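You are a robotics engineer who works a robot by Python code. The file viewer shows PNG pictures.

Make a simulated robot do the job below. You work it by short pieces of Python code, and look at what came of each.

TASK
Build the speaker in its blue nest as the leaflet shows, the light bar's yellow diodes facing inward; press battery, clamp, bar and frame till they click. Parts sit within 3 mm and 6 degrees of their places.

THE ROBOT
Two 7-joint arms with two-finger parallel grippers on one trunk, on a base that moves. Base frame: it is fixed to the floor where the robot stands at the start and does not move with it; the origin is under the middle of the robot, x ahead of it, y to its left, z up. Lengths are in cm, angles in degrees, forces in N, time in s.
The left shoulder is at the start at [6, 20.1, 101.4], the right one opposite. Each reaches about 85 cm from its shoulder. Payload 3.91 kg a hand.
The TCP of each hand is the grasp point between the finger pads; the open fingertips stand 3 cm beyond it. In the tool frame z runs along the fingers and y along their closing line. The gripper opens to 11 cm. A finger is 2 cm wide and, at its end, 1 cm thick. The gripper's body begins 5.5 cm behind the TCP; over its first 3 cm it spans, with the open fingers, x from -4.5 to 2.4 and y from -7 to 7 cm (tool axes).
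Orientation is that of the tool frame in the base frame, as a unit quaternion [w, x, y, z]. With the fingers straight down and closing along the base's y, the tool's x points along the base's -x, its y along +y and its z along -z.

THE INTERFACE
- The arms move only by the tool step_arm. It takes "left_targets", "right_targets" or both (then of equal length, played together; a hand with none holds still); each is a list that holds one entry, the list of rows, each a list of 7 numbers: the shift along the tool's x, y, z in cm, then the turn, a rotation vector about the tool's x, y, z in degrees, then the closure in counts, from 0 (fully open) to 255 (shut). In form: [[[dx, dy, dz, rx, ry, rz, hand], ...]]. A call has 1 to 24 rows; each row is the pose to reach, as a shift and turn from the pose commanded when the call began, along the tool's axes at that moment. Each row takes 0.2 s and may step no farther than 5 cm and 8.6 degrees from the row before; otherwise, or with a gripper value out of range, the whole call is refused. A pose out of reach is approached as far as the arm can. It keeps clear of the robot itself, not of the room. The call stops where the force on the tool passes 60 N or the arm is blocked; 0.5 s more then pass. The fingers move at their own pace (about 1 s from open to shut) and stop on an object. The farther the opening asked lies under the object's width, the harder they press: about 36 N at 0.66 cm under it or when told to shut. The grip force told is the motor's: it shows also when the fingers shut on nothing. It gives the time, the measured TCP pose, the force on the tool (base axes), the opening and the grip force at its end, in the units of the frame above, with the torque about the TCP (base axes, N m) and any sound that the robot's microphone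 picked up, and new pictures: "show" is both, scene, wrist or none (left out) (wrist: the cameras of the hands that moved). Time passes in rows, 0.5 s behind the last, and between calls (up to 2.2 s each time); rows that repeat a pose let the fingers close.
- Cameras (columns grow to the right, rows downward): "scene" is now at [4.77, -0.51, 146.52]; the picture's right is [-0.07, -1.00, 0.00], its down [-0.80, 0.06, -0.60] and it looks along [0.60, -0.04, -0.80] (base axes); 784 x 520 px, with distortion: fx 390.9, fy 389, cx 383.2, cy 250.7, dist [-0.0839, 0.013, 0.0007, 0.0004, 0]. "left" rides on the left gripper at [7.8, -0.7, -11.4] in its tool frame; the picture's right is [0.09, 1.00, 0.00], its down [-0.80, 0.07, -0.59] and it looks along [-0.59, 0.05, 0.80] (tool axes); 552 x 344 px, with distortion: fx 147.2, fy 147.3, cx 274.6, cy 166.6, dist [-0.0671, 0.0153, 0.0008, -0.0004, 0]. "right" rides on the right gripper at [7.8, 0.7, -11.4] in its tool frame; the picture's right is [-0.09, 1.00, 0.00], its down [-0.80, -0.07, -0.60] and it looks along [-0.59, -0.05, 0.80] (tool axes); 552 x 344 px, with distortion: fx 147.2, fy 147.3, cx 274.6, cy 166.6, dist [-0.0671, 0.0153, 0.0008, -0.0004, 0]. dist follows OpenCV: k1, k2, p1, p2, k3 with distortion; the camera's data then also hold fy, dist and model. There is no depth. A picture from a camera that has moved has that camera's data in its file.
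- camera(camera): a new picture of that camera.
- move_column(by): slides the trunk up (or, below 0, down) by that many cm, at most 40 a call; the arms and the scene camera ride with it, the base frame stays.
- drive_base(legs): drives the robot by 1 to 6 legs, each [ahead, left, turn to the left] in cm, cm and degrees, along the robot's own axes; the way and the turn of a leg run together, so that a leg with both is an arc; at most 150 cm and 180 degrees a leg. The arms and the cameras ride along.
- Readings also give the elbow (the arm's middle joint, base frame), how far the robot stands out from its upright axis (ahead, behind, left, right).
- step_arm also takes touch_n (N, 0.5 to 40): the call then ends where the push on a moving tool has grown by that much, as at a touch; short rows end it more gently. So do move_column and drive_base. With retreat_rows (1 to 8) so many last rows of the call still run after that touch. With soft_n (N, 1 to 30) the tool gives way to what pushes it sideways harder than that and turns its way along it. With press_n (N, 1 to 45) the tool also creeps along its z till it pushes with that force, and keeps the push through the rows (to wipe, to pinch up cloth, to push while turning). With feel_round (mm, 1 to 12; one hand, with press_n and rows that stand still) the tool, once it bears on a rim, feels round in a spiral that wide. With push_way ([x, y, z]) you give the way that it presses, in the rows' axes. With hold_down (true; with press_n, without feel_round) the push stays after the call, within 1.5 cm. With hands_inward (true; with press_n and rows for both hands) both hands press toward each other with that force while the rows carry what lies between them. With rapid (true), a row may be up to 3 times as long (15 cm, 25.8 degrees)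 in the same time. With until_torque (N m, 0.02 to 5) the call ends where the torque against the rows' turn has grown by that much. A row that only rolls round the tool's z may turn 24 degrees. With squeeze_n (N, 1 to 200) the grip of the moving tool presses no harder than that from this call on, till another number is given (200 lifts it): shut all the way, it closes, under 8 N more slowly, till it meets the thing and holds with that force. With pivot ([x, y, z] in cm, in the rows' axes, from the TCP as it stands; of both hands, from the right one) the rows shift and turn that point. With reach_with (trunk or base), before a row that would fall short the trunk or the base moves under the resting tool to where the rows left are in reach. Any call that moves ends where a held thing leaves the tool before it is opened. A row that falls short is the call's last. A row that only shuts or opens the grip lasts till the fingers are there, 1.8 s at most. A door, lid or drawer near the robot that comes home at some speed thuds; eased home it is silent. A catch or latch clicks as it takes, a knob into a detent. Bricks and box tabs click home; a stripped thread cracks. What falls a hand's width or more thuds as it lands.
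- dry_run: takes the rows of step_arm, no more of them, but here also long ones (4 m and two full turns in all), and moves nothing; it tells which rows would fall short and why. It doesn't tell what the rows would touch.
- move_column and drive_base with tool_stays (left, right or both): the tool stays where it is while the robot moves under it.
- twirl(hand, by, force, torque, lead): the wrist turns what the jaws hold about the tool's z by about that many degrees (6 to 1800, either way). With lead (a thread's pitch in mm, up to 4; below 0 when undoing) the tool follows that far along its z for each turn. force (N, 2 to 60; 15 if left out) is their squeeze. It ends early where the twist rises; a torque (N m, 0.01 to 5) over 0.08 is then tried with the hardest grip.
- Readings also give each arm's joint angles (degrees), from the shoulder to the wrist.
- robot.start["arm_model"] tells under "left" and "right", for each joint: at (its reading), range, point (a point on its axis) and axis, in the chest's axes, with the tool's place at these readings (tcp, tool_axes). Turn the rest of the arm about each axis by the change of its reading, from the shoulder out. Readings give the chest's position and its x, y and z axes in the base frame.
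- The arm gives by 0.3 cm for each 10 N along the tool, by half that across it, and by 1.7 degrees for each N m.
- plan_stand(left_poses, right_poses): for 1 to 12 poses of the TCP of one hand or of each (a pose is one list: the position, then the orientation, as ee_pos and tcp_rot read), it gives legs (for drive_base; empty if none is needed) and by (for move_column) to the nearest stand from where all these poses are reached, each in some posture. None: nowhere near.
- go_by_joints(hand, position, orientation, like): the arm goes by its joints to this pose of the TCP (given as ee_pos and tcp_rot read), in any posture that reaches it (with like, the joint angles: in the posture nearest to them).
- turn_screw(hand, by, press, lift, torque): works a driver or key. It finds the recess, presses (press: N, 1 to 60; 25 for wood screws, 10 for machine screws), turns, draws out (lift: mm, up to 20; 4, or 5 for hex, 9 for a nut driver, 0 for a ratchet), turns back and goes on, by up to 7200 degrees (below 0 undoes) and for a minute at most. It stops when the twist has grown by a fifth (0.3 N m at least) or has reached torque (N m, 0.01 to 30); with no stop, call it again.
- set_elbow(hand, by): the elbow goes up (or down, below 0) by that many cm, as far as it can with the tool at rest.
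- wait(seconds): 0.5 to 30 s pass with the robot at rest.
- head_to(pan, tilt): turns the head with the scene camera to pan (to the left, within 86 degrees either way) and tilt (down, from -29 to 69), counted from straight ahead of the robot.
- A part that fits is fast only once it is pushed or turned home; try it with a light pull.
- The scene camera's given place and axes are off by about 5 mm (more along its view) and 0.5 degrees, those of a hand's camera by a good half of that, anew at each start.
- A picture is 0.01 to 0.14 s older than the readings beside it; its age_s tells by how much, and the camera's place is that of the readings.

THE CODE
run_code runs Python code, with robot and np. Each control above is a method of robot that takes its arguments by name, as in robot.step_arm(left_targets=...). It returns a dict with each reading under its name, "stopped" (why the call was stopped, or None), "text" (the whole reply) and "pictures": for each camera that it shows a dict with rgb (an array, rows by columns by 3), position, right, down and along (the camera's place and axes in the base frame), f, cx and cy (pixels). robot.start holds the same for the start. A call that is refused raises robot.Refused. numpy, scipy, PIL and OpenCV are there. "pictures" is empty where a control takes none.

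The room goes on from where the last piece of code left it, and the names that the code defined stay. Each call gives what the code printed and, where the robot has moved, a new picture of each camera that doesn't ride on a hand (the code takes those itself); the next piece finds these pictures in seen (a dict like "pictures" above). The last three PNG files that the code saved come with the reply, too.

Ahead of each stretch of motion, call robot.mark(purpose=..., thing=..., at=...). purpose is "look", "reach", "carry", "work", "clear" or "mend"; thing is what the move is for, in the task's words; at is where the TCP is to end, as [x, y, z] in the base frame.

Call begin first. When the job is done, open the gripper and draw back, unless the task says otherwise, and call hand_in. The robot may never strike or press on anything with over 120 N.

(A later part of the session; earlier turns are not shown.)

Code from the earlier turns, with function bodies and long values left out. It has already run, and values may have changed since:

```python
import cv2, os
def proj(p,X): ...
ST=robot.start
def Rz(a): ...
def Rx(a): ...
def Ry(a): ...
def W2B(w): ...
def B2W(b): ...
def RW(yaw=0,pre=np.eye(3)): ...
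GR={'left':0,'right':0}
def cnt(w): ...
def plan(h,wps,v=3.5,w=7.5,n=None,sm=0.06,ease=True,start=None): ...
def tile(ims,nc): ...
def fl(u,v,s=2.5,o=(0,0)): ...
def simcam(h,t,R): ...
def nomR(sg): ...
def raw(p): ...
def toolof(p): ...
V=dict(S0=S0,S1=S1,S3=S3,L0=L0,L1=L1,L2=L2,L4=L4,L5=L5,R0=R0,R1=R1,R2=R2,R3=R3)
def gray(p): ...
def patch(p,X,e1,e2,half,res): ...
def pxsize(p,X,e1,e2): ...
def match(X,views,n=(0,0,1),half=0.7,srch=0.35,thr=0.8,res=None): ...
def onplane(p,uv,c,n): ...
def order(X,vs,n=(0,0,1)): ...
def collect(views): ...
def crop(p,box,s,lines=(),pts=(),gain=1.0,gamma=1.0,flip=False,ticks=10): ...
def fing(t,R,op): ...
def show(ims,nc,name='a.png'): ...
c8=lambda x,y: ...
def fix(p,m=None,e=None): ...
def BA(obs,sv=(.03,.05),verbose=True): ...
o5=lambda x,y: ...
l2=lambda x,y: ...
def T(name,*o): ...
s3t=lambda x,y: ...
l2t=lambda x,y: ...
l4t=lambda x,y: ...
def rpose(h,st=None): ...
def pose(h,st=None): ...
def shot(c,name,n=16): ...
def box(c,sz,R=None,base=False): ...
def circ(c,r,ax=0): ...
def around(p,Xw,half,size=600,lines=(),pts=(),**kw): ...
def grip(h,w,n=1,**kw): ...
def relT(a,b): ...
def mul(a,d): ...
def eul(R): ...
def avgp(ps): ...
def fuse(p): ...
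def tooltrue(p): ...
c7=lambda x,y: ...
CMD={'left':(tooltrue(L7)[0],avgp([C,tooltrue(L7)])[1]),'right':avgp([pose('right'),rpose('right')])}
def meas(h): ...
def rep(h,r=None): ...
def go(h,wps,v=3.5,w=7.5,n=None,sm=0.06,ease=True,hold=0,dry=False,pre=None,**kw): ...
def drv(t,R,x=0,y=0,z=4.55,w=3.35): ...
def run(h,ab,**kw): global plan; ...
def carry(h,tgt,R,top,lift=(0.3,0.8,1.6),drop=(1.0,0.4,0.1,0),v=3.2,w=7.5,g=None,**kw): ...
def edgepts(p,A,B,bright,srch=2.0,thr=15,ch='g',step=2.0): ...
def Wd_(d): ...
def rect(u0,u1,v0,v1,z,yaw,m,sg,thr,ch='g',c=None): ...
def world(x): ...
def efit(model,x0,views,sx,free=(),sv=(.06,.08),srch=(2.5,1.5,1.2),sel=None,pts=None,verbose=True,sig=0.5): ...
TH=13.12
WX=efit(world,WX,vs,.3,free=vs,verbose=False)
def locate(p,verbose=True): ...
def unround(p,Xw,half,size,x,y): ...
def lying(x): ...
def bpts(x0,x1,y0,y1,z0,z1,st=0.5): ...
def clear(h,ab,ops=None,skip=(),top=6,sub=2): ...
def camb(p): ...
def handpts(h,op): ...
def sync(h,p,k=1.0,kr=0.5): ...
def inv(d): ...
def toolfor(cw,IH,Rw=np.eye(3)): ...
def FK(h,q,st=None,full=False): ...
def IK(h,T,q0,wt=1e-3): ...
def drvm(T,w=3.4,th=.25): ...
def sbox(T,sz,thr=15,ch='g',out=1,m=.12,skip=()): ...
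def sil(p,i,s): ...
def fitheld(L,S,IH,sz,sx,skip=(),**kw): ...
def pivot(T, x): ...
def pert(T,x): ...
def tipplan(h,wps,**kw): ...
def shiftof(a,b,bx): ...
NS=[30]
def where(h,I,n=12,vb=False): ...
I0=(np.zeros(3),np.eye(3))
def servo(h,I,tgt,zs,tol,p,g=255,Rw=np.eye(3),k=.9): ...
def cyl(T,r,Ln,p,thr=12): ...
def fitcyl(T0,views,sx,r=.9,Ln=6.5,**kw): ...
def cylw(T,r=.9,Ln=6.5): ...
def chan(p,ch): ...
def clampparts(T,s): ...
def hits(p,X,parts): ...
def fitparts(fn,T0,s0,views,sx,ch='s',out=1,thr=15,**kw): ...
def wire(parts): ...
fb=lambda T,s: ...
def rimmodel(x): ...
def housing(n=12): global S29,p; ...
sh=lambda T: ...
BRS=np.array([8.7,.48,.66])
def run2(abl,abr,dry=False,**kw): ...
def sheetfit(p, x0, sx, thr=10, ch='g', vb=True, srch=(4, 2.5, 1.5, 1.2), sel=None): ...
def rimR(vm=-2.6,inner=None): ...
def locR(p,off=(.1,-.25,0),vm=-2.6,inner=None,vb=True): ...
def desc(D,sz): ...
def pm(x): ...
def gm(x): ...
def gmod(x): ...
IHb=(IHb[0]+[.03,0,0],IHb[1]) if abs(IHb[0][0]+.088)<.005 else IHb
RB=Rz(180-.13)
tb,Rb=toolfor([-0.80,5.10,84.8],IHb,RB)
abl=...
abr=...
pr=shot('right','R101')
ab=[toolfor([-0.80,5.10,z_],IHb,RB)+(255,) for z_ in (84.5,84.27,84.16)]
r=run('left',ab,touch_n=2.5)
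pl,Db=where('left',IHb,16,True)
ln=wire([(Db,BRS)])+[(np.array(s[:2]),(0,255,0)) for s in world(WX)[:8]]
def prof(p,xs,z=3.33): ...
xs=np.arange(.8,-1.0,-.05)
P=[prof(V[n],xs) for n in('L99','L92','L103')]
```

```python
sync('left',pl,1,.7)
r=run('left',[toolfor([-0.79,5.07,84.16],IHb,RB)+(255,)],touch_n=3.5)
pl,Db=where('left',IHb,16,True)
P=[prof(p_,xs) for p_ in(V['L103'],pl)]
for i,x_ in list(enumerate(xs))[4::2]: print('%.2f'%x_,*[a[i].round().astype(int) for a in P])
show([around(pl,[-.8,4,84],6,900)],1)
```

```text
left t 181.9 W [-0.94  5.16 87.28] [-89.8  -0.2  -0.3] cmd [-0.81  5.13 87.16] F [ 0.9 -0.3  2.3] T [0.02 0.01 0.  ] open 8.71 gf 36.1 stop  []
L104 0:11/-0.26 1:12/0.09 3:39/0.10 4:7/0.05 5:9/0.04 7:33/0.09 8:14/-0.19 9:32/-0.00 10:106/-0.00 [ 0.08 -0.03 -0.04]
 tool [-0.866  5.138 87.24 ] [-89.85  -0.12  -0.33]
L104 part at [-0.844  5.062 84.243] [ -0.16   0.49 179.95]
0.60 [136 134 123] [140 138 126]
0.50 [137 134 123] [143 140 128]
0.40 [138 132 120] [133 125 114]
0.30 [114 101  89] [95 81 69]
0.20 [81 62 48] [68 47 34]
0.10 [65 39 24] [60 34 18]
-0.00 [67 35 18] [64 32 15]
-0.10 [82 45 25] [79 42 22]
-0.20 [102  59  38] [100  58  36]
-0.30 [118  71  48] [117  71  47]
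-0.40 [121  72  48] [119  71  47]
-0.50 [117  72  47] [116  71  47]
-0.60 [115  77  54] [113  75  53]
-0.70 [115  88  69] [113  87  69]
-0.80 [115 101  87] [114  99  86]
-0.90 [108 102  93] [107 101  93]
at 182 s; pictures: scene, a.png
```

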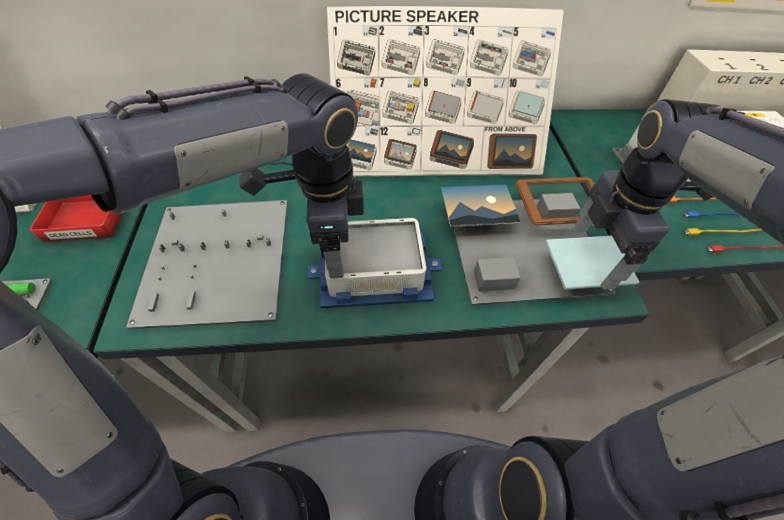

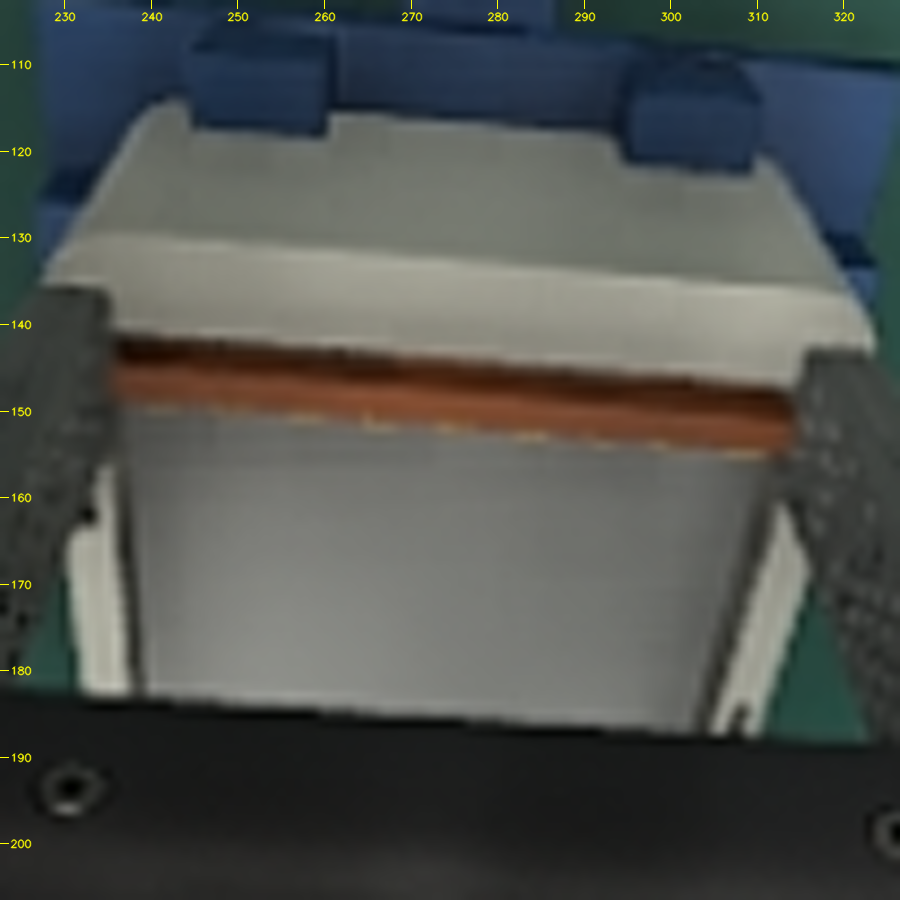

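```python
grip('left',9.2)
pl,Dt=where('left',I0,16,True); shot('scene','S43')
Bn=(W2B([-.83,5.08,83.44]),Rz(TH)@RB)
ln=wire([(Bn,BRS)])+[(np.array(s[:2]),(0,255,0)) for s in world(WX)[:8]]
show([around(pl,[-.8,4,84],6,900,lines=ln),around(pl,[-.8,4,84],6,900)],2)
pr=shot('right','R105'); fuse(pr)
show([around(S43,[-.8,3,84],8,900),crop(pr,(200,130,340,200),7)],2,'b.png')
```

```text
left t 182.8 W [-0.96  5.14 87.26] [-89.9   0.   -0.2] cmd [-0.81  5.13 87.16] F [-0.4  1.1  0.7] T [-0.03  0.02  0.02] open 9.19 gf 0.0 stop  []
L105 0:18/-0.17 1:12/-0.04 3:39/-0.07 4:10/-0.02 5:10/0.17 7:38/-0.02 8:13/-0.05 9:31/0.00 10:106/0.02 [ 0.05 -0.09 -0.04]
 tool [-0.921  5.054 87.223] [-89.95   0.03  -0.19]
L105 part at [-0.921  5.054 87.223] [127.14 127.26  -0.24]
at 183 s; pictures: scene, a.png, b.png
```

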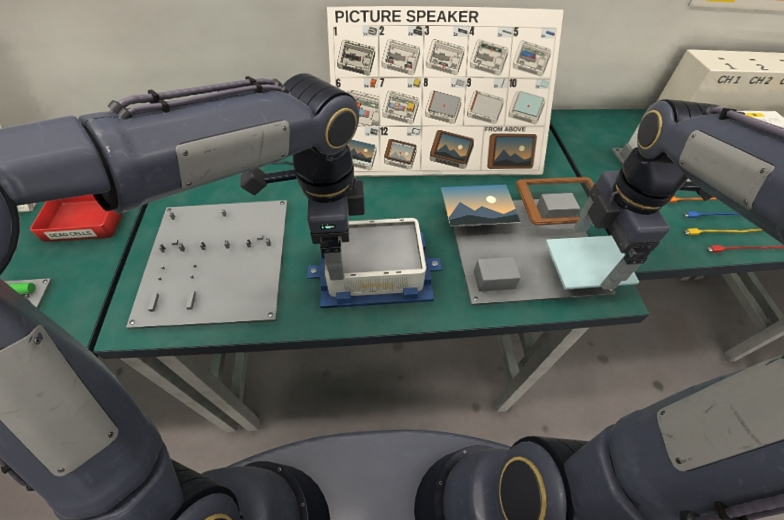

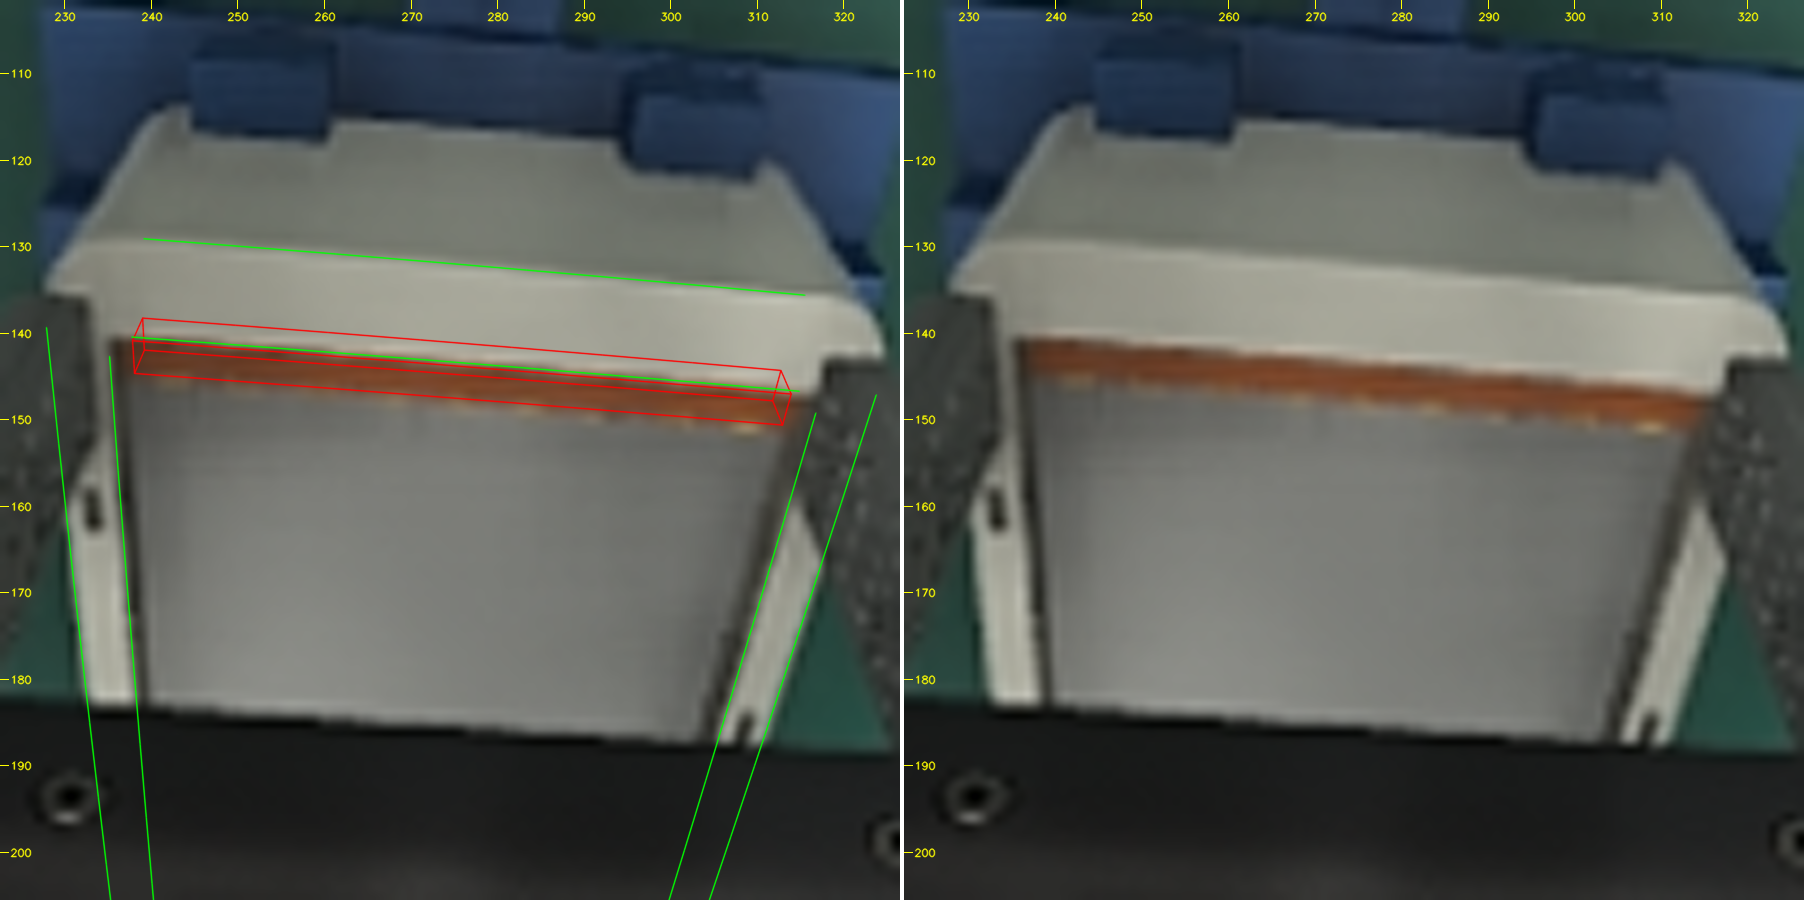

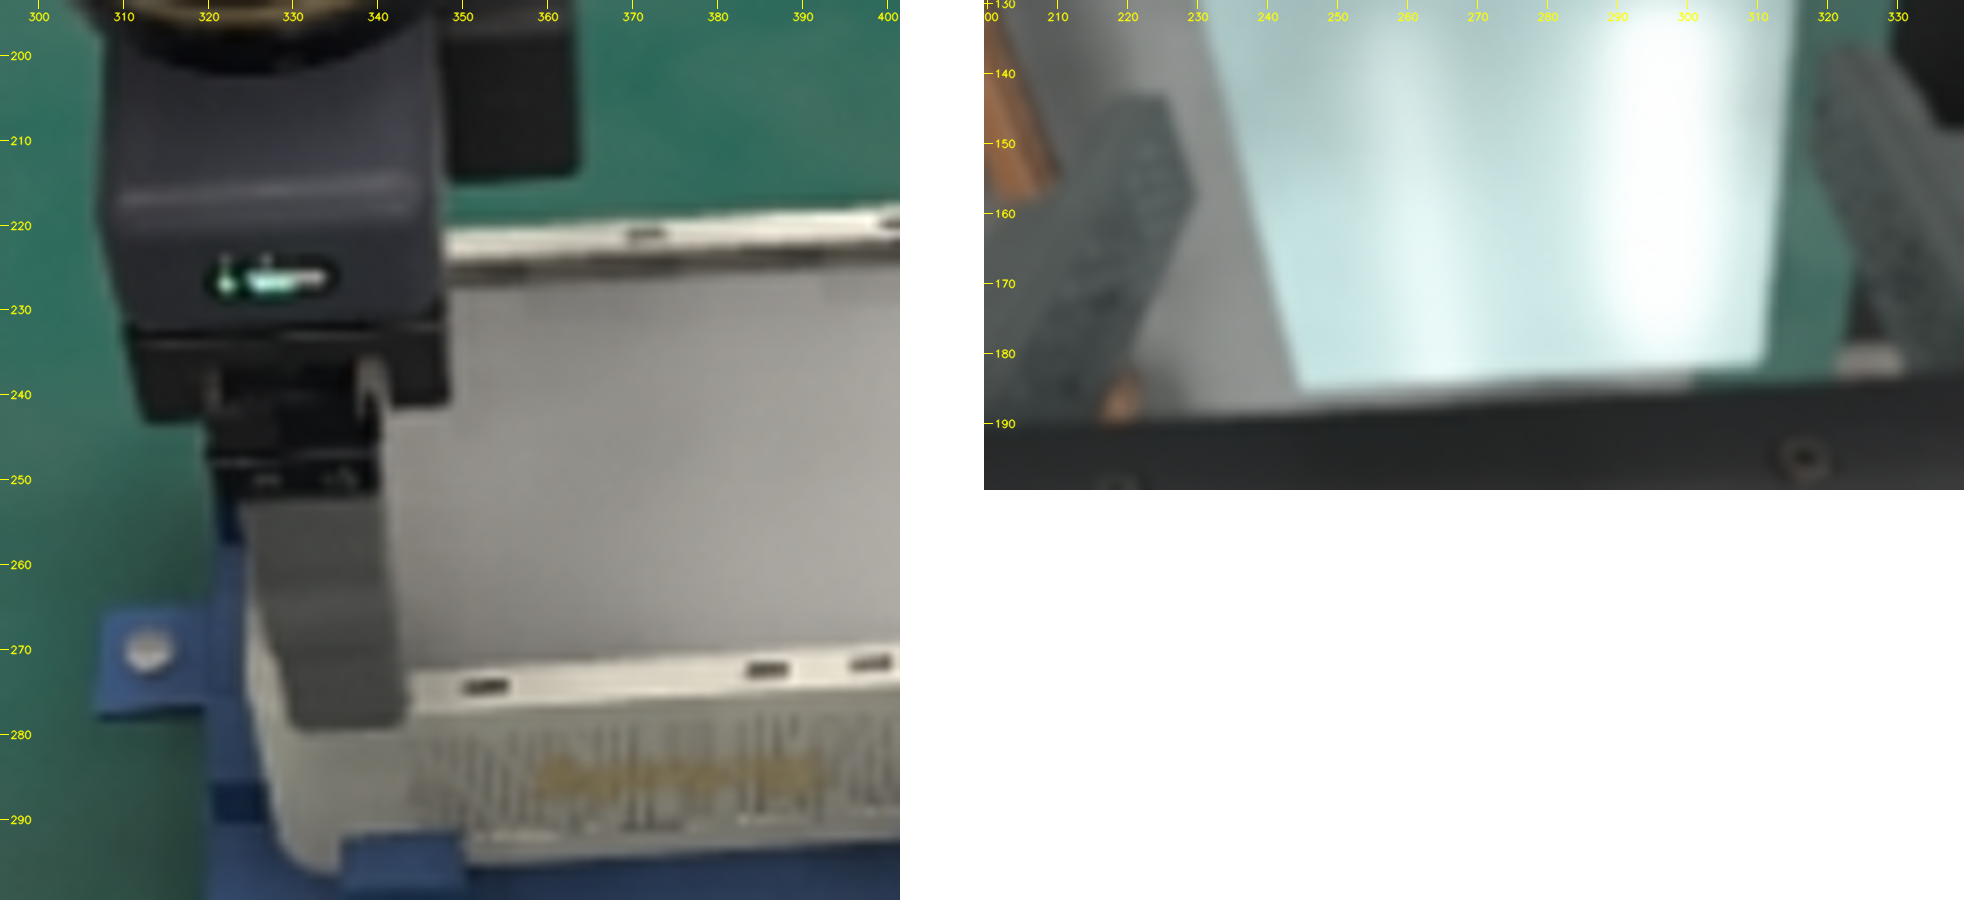

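```python
sync('left',pl,1,.7); Rp_=RW(-90.1); g=round(cnt(3.0)); g0=GR['left']
ab=[(W2B([-.9,5.0,87.6]),Rp_,g0),(W2B([-.87,4.75,87.75]),Rp_,(g+g0)/2),(W2B([-.84,4.45,87.7]),Rp_,g),(W2B([-.81,4.28,87.55]),Rp_,g),(W2B([-.81,4.26,87.4]),Rp_,g)]
robot.mark(purpose='reach',thing='light bar',at=ab[-1][0].round(2).tolist())
run('left',ab)
pl,Dt=where('left',I0,16,True); shot('scene','S43')
ln=wire([(Bn,BRS)])+[(np.array(s[:2]),(0,255,0)) for s in world(WX)[:8]]
show([around(pl,[-.8,4,84],6,900,lines=ln),around(S43,[-.8,3,84],7,900)],2)
```

```text
left t 183.9 W [-0.73  4.27 87.58] [-90.2  -0.   -0. ] cmd [-0.81  4.26 87.4 ] F [ 0.6  0.6 -1. ] T [0.06 0.05 0.  ] open 3.08 gf 0.1 stop  []
L106 0:20/-0.23 1:11/0.01 3:40/0.05 4:24/-0.05 5:17/0.11 7:30/0.15 8:9/-0.07 9:25/-0.00 10:108/0.02 [ 0.04 -0.02 -0.08]
 tool [-0.712  4.261 87.493] [-90.27   0.     0.02]
L106 part at [-0.712  4.261 87.493] [-127.57 -126.97   -0.01]
at 184 s; pictures: scene, a.png
```

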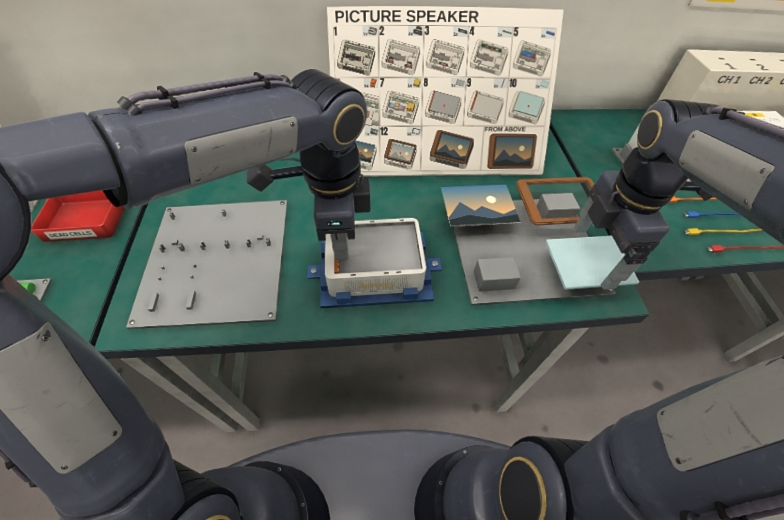

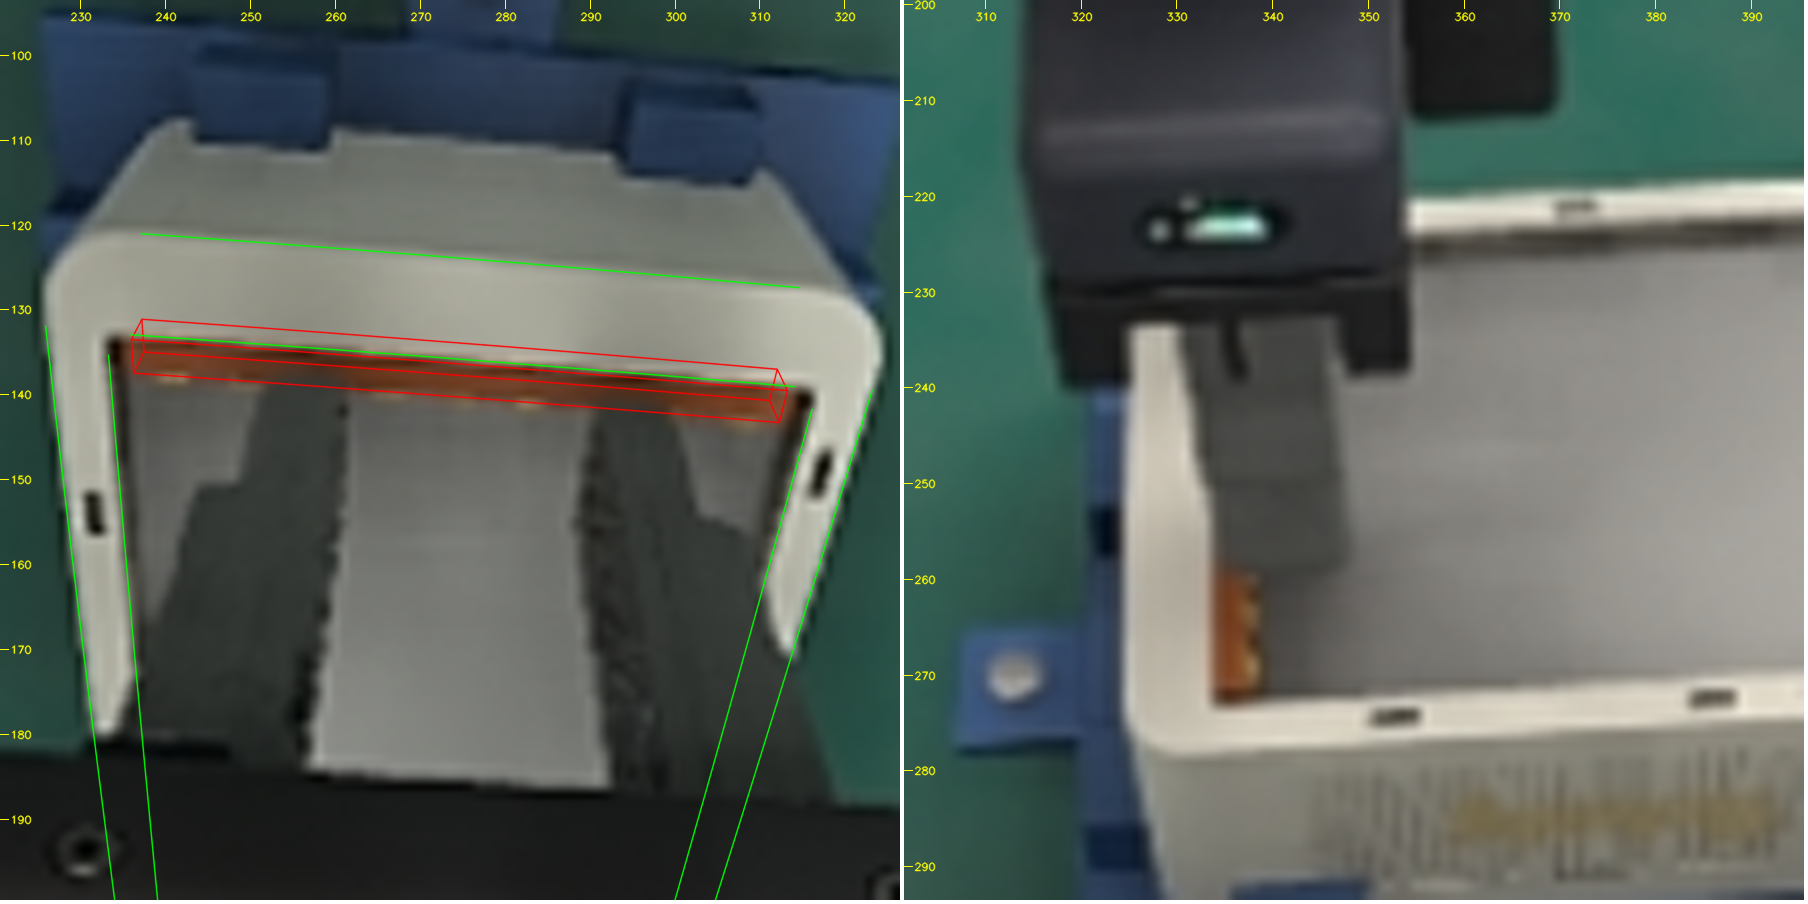

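```python
sync('left',pl,1,.7)
ab=[(W2B([-.76,4.25,87.2]),Rp_,g)]+[(W2B([-.78,4.25,87.05]),Rp_,g)]*6
robot.mark(purpose='work',thing='light bar',at=W2B([-.78,4.25,87.0]).round(2).tolist())
r=run('left',ab,press_n=20); print(r['text'][-700:])
pl,Dt=where('left',I0,16,True); shot('scene','S43')
show([around(pl,[-.8,4,84],6,900,lines=ln),around(S43,[-.8,3,84],7,900)],2)
```

```text
left t 185.5 W [-0.61  4.17 87.04] [-90.3  -0.4  -0.1] cmd [-0.78  4.25 86.42] F [ 1.5 -0.5 20.7] T [ 0.11  0.   -0.04] open 3.08 gf 0.0 stop  ['heard: snap']
, 116.59]
right_ee_pos: [55.83, -36.79, 86.36]
right_tcp_rot: [0.0, 0.784, -0.62, -0.001]
right_wrist_force: [0.9, 0.8, 0.8]
right_mean force: [-0.15, -0.12, 0.24]
right_wrist_torque: [0.01, -0.03, 0.0]
right_opening: 9.94
right_grasp_force: 0.0
right_joint angles: [5.9, 4.6, -9.8, 101.9, -19.7, 69.2, -99.8]
right_elbow: [26.82, -38.61, 117.98]
left joints allow a turn about the tool's z of: [160.0, -290.0]
trunk travel left (down, up): [-30.8, 28.2]
robot x, y, heading: [11.2, -9.26, 12.7]
stands out: [46.8, 28.7, 31.2, 47.0]
chest position: [11.25, -9.56, 86.47]
chest axes: [[0.975, 0.2221, -0.0007], [-0.2221, 0.975, 0.0009], [0.0009, -0.0007, 1.0]]
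head pan, tilt: [-4.1, 53.2]
heard: snap
L107 0:21/-0.17 1:13/-0.05 3:41/0.03 4:23/-0.07 5:17/0.08 7:30/0.17 8:7/0.00 9:24/-0.02 10:110/0.01 [-0.09 -0.09  0.06]
 tool [-0.714  4.095 87.091] [-90.37  -0.41  -0.06]
L107 part at [-0.714  4.095 87.091] [127.45 126.63   0.39]
at 186 s; pictures: scene, a.png
```

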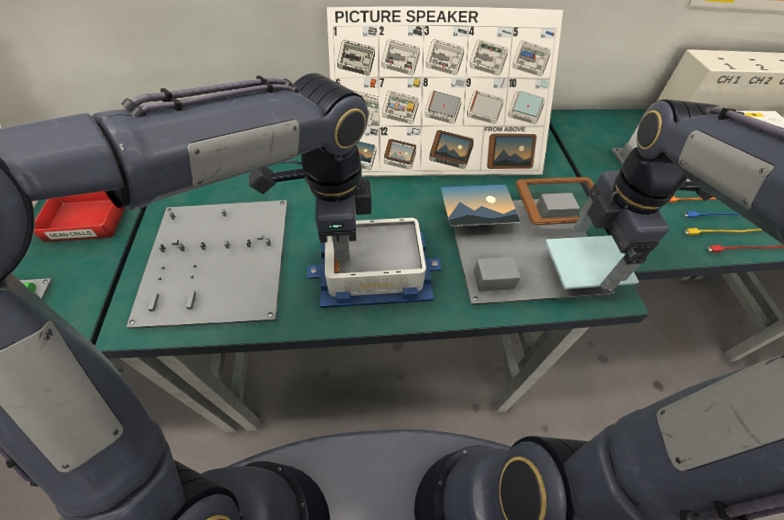

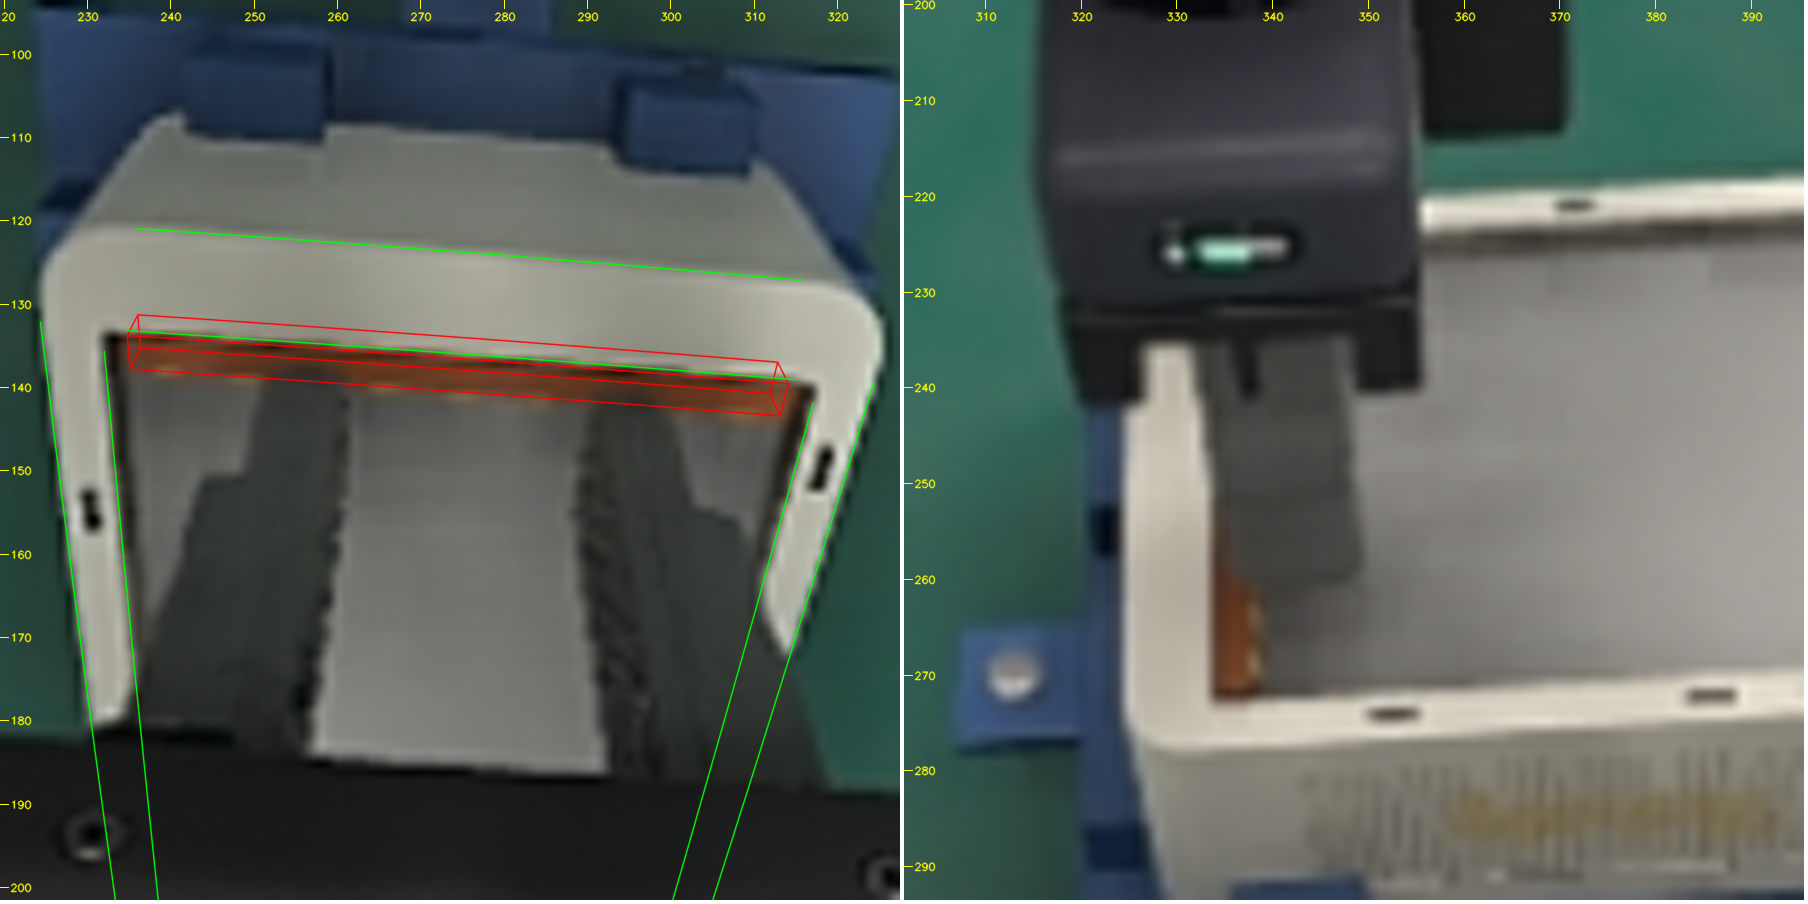

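```python
pr=shot('right','R108'); fuse(pr); t,R=tooltrue(pr); print(B2W(t),eul(R))
x=sheetfit(pr,[-4.8,-34.6,82.4,0,9.22,11.9],[1,1,1,2,.001,.3],ch='r')
print(x[:3]-B2W(t))
show([around(pr,[-4.7,-35.5,82.3],7.5,900,lines=box(x[:3],[9.22,x[5],.001],Rz(x[3]))),cv2.resize(pr['rgb'][:200,:330],None,fx=3,fy=3,interpolation=cv2.INTER_CUBIC)],2)
```

```text
[ -4.675 -34.61   86.252] [90.22   0.074  0.174]
x [ -4.926 -34.495  82.36    0.137   9.22   11.895] 
sd [0.007 0.149 0.021 0.093 0.001 0.297]
R108 0:46/-0.00 1:45/0.02 2:46/0.01 
[-0.251  0.115 -3.892]
at 186 s; pictures: a.png
```

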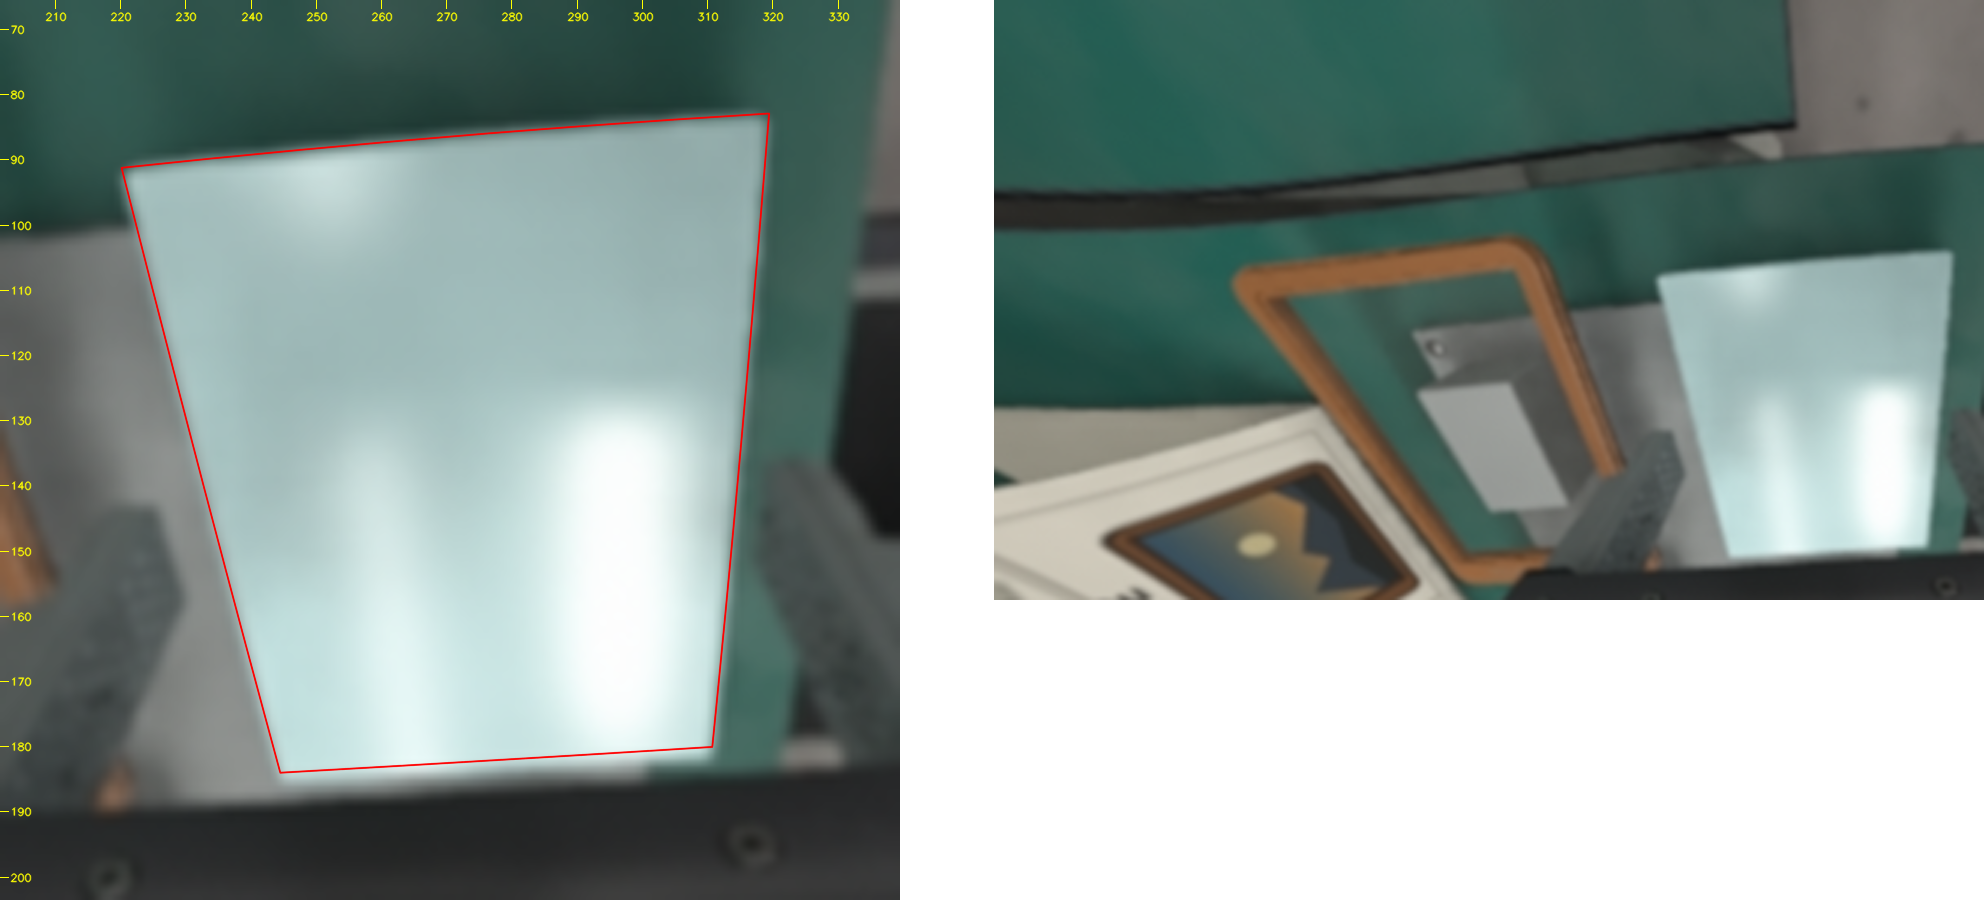

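```python
CMD['right']=(t,CMD['right'][1]); g=GR['right']; tg=t+Wd_([-.21,.2,-1.25])
gl=GR['left']; c=CMD['left']
abl=[(W2B([-.78,4.2,87.6]),c[1],gl)]; abl+=plan('left',[(W2B([-.8,6,89.5]),RW(-90,Rx(-6)),gl*.8),(W2B([-.8,17,89.5]),RW(-90,Rx(-28)),0)],n=7,start=abl[0][:2])
abr=plan('right',[(tg+[0,0,.9],RW(90),g),(tg,RW(90),g)],n=8)
clear('left',abl[1:],sub=0); run2(abl,abr,dry=True)
robot.mark(purpose='reach',thing='light guide',at=tg.round(2).tolist())
run2(abl,abr)
pa=shot('right','R109'); fuse(pa); t,R=tooltrue(pa)
x=sheetfit(pa,[-4.9,-34.4,82.35,0,9.22,12.1],[1,1,1,2,.001,.001],ch='r',vb=False); print(x,relT((t,R),(W2B(x[:3]),Rz(TH+x[3])))[0])
pl,Dt=where('left',I0,16,True); shot('scene','S44')
show([around(pl,[-.8,1,84],9,900),around(S44,[-.8,-.5,84],9,900,lines=ln)],2)
```

```text
clear 7 [(1.23, 0, 'f+', 'rimL'), (1.23, 0, 'f-', 'rimL'), (2.15, 0, 'f-', 'rimF'), (2.23, 0, 'f+', 'rimB'), (2.33, 0, 'f+', 'ledL'), (2.33, 0, 'f-', 'ledL')]
every row is in reach
left t 187.6 W [-0.86 16.87 89.42] [-90.   -0.1 -28.1] cmd [-0.8 17.  89.5] F [-0.6  0.   0.1] T [-0.01 -0.01 -0.03] open 10.96 gf 0.1 stop  []
right t 187.6 W [ -4.95 -34.32  84.93] [90.2  0.1  0.2] cmd [ -4.89 -34.41  85.  ] F [ 0.4 -0.3 -0.4] T [-0.01 -0.01 -0.02] open 9.94 gf 0.0 stop  []
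[ -4.971 -34.485  82.285   0.127   9.22   12.1  ] [0.175 0.015 2.649]
L108 0:9/-0.18 1:9/-0.06 3:24/-0.17 4:9/-0.05 5:9/0.18 7:24/0.15 8:47/0.02 9:66/0.01 10:82/0.04 [ 0.08  0.05 -0.02]
 tool [-0.77  16.917 89.406] [-90.03  -0.11 -28.1 ]
L108 part at [-0.77  16.917 89.406] [111.52 111.52 -27.79]
at 188 s; pictures: scene, a.png
```

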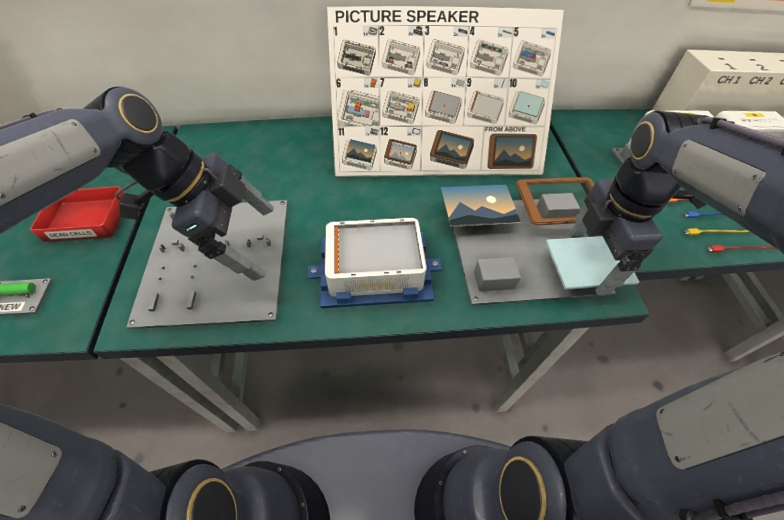

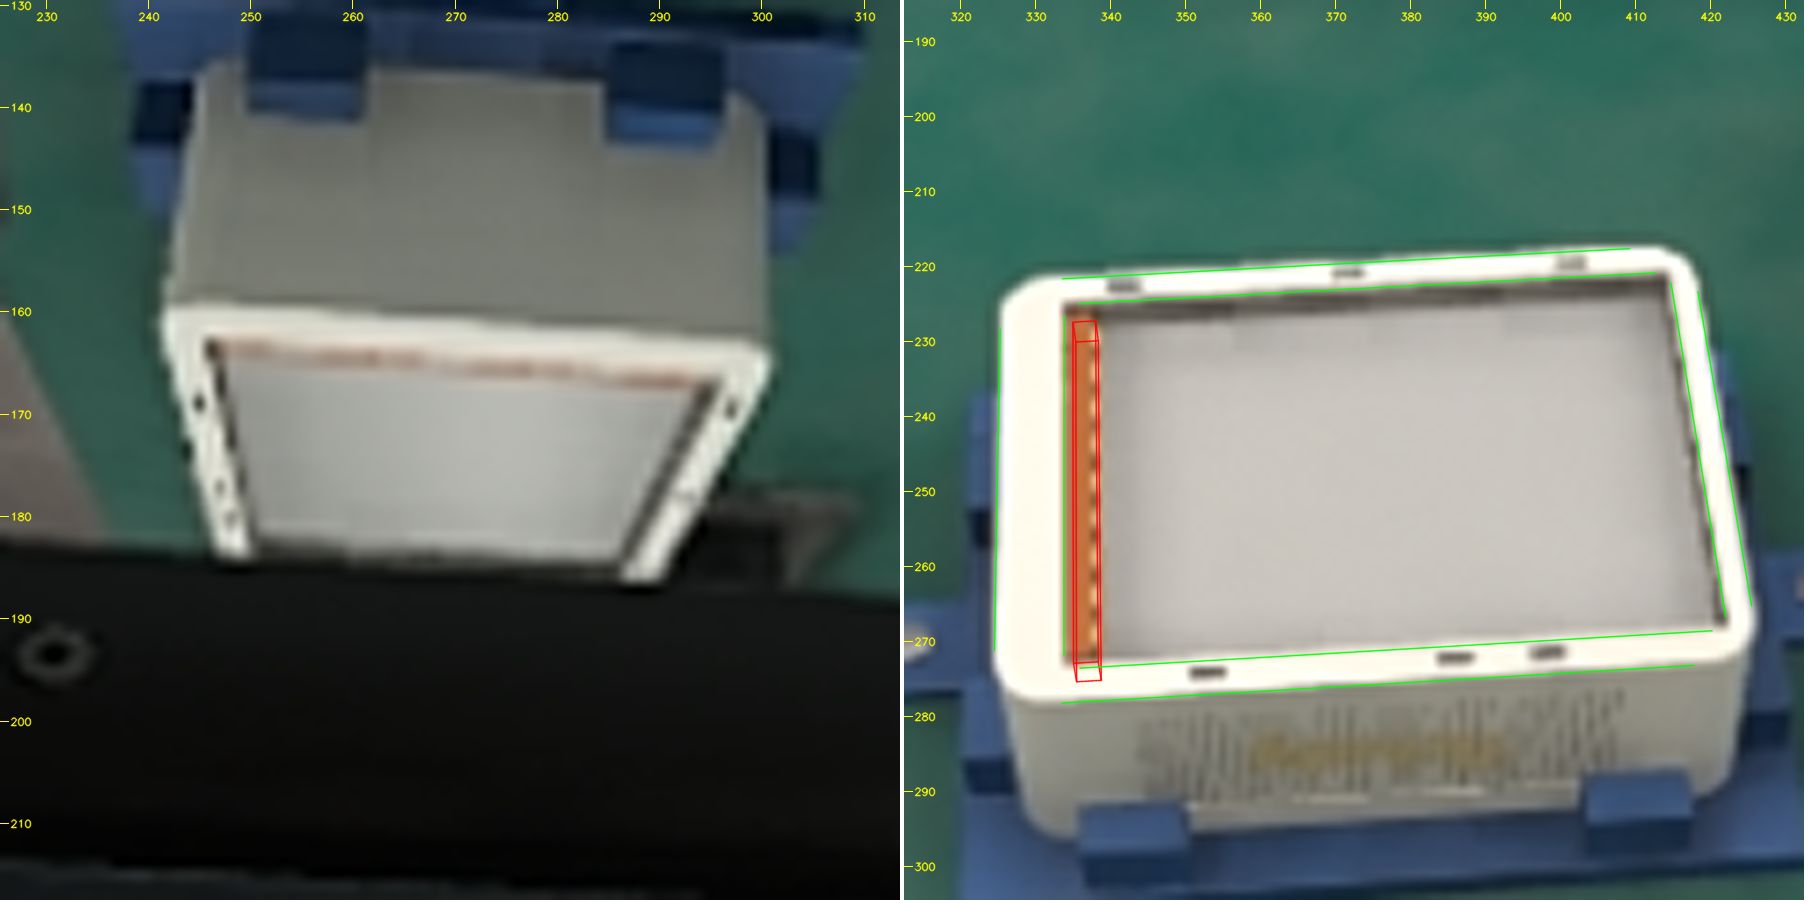

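```python
NS[0]=112
grip('right',0,squeeze_n=25)
pb=shot('right','R110'); fuse(pb); t,R=tooltrue(pb)
x=sheetfit(pb,[-4.9,-34.45,82.3,0,9.22,12.1],[1,1,1,2,.001,.001],ch='r',vb=False)
IHg=(relT((t,R),(W2B(x[:3]),Rz(TH+x[3])))[0],RW(90).T@Rz(TH)); print(x,IHg[0],eul(R))
assert 9.0<ST['right_opening']<9.3 and IHg[0][2]<2.8
CMD['right']=(t+Wd_([.17,-.25,0]),CMD['right'][1])
R6=Rz(-.1)@Rx(6); GS=[9.18,12.1,.45]
tp,Rp=toolfor([-0.81,-1.04,85.6],IHg,R6)
robot.mark(purpose='carry',thing='light guide',at=tp.round(2).tolist())
carry('right',B2W(tp),Rp,89.0,lift=(0.3,0.9,1.7),drop=(0.5,0.15,0),v=2.8)
pr=shot('right','R111'); D=mul(locR(pr,off=(.15,-.25,0)),IHg); desc(D,GS); shot('scene','S45')
ln=wire([(pert(D,[0,0,-GS[2]/2,0,0,0]),GS)])+[(np.array(s[:2]),(0,255,0)) for s in world(WX)[:8]]
pl,Dt=where('left',I0,16,False)
show([around(pr,[-.8,-3,84],8,640,lines=ln),around(S45,[-.8,-1,84],9,640,lines=ln),around(pl,[-.8,1,84],9,640,lines=ln)],3)
```

```text
right t 189.2 W [ -4.81 -34.32  84.9 ] [90.2  0.2  0.2] cmd [ -4.89 -34.41  85.  ] F [0.7 0.3 2.1] T [ 0.   -0.03  0.01] open 9.12 gf 21.1 stop  []
[ -4.858 -34.474  82.21    0.222   9.22   12.1  ] [0.158 0.044 2.694] [90.222  0.176  0.199]
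right t 193.8 W [-1.08 -1.12 88.4 ] [89.8  0.3  6.1] cmd [-0.77 -1.16 88.3 ] F [-0.1  0.2 -0.8] T [-0.   -0.02  0.03] open 9.12 gf 21.7 stop  []
R111 0:48/0.01 1:21/0.01 2:20/-0.02 [ 0.02 -0.26  0.09]
 tool [-1.059 -1.388 88.49 ] [89.82  0.27  6.12]
centre [-1.116 -1.258 85.795] rot [ 6.12  0.28 -0.17] ends [[-1.096, 4.757, 86.44], [-1.135, -7.273, 85.15]]
L113 part at [-0.777 17.04  89.424] [111.55 111.63 -27.73]
at 194 s; pictures: scene, a.png
```

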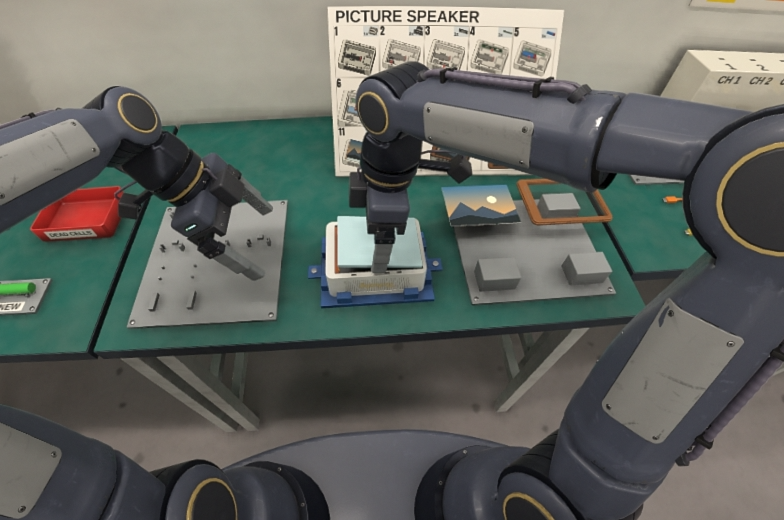

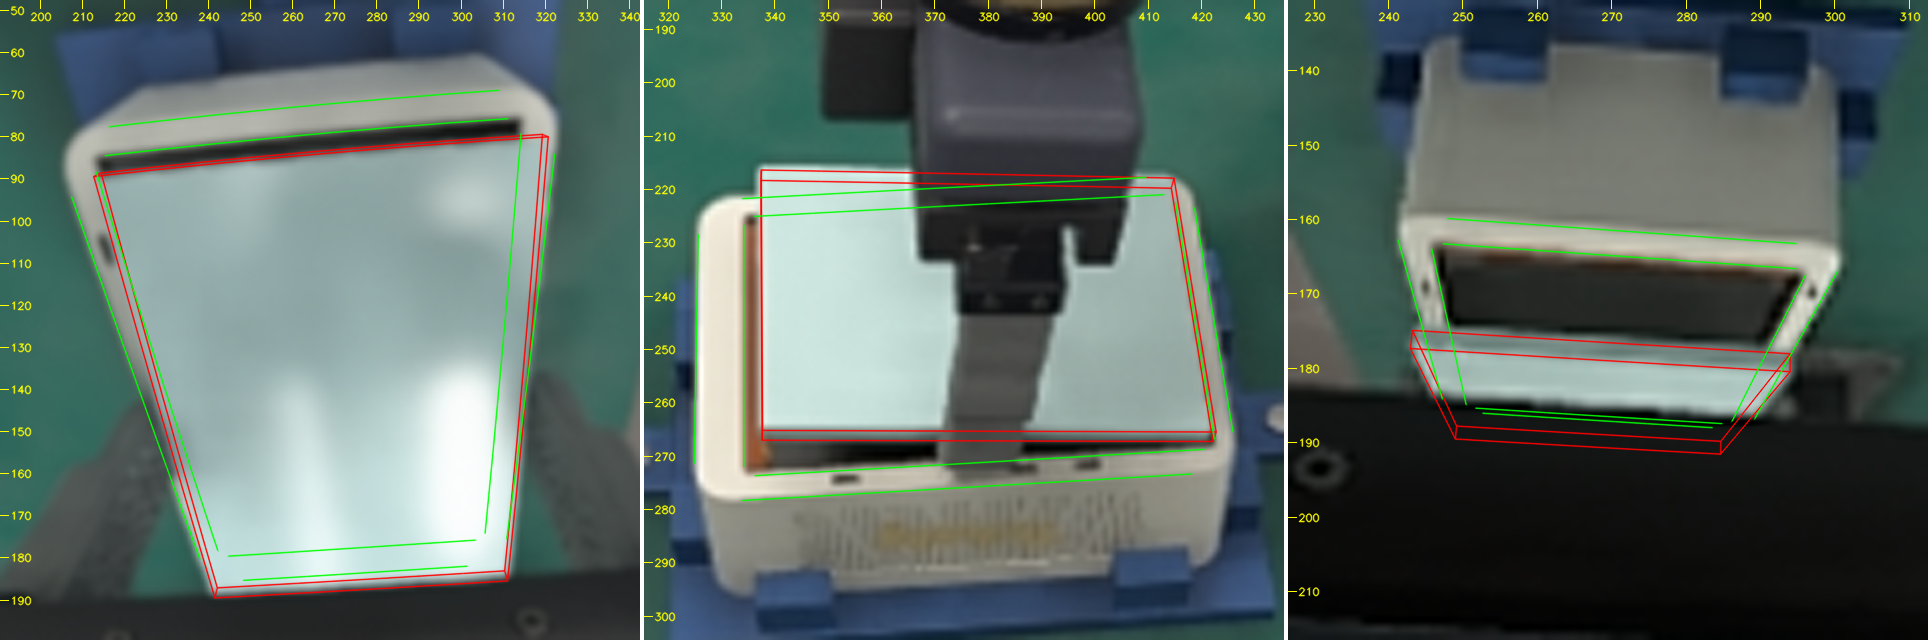

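```python
sync('right',pr,1,.7)
run('right',[toolfor([u_,v_,z_],IHg,R6)+(255,) for u_,v_,z_ in [(-.9,-1.15,85.55),(-.815,-1.08,85.32)]])
pr=shot('right','R114'); D=mul(locR(pr,off=(.1,-.25,0)),IHg); desc(D,GS); shot('scene','S45')
ln=wire([(pert(D,[0,0,-GS[2]/2,0,0,0]),GS)])+[(np.array(s[:2]),(0,255,0)) for s in world(WX)[:8]]
show([crop(pr,(198,62,243,107),14,ln),crop(pr,(292,55,337,100),14,ln),around(S45,[-.8,-1,84],9,630,lines=ln)],3)
```

```text
right t 194.6 W [-0.78 -0.91 87.89] [89.9 -0.1  6.1] cmd [-0.77 -1.2  88.02] F [-0.3  0.3 -0.3] T [ 0.02 -0.    0.02] open 9.12 gf 21.5 stop  []
R114 0:51/0.01 1:21/0.00 2:21/-0.01 [ 0.01 -0.3   0.04]
 tool [-0.757 -1.216 87.926] [89.84 -0.07  6.04]
centre [-0.798 -1.089 85.23 ] rot [ 6.05 -0.06 -0.17] ends [[-0.78, 4.927, 85.868], [-0.815, -7.105, 84.593]]
at 195 s; pictures: scene, a.png
```

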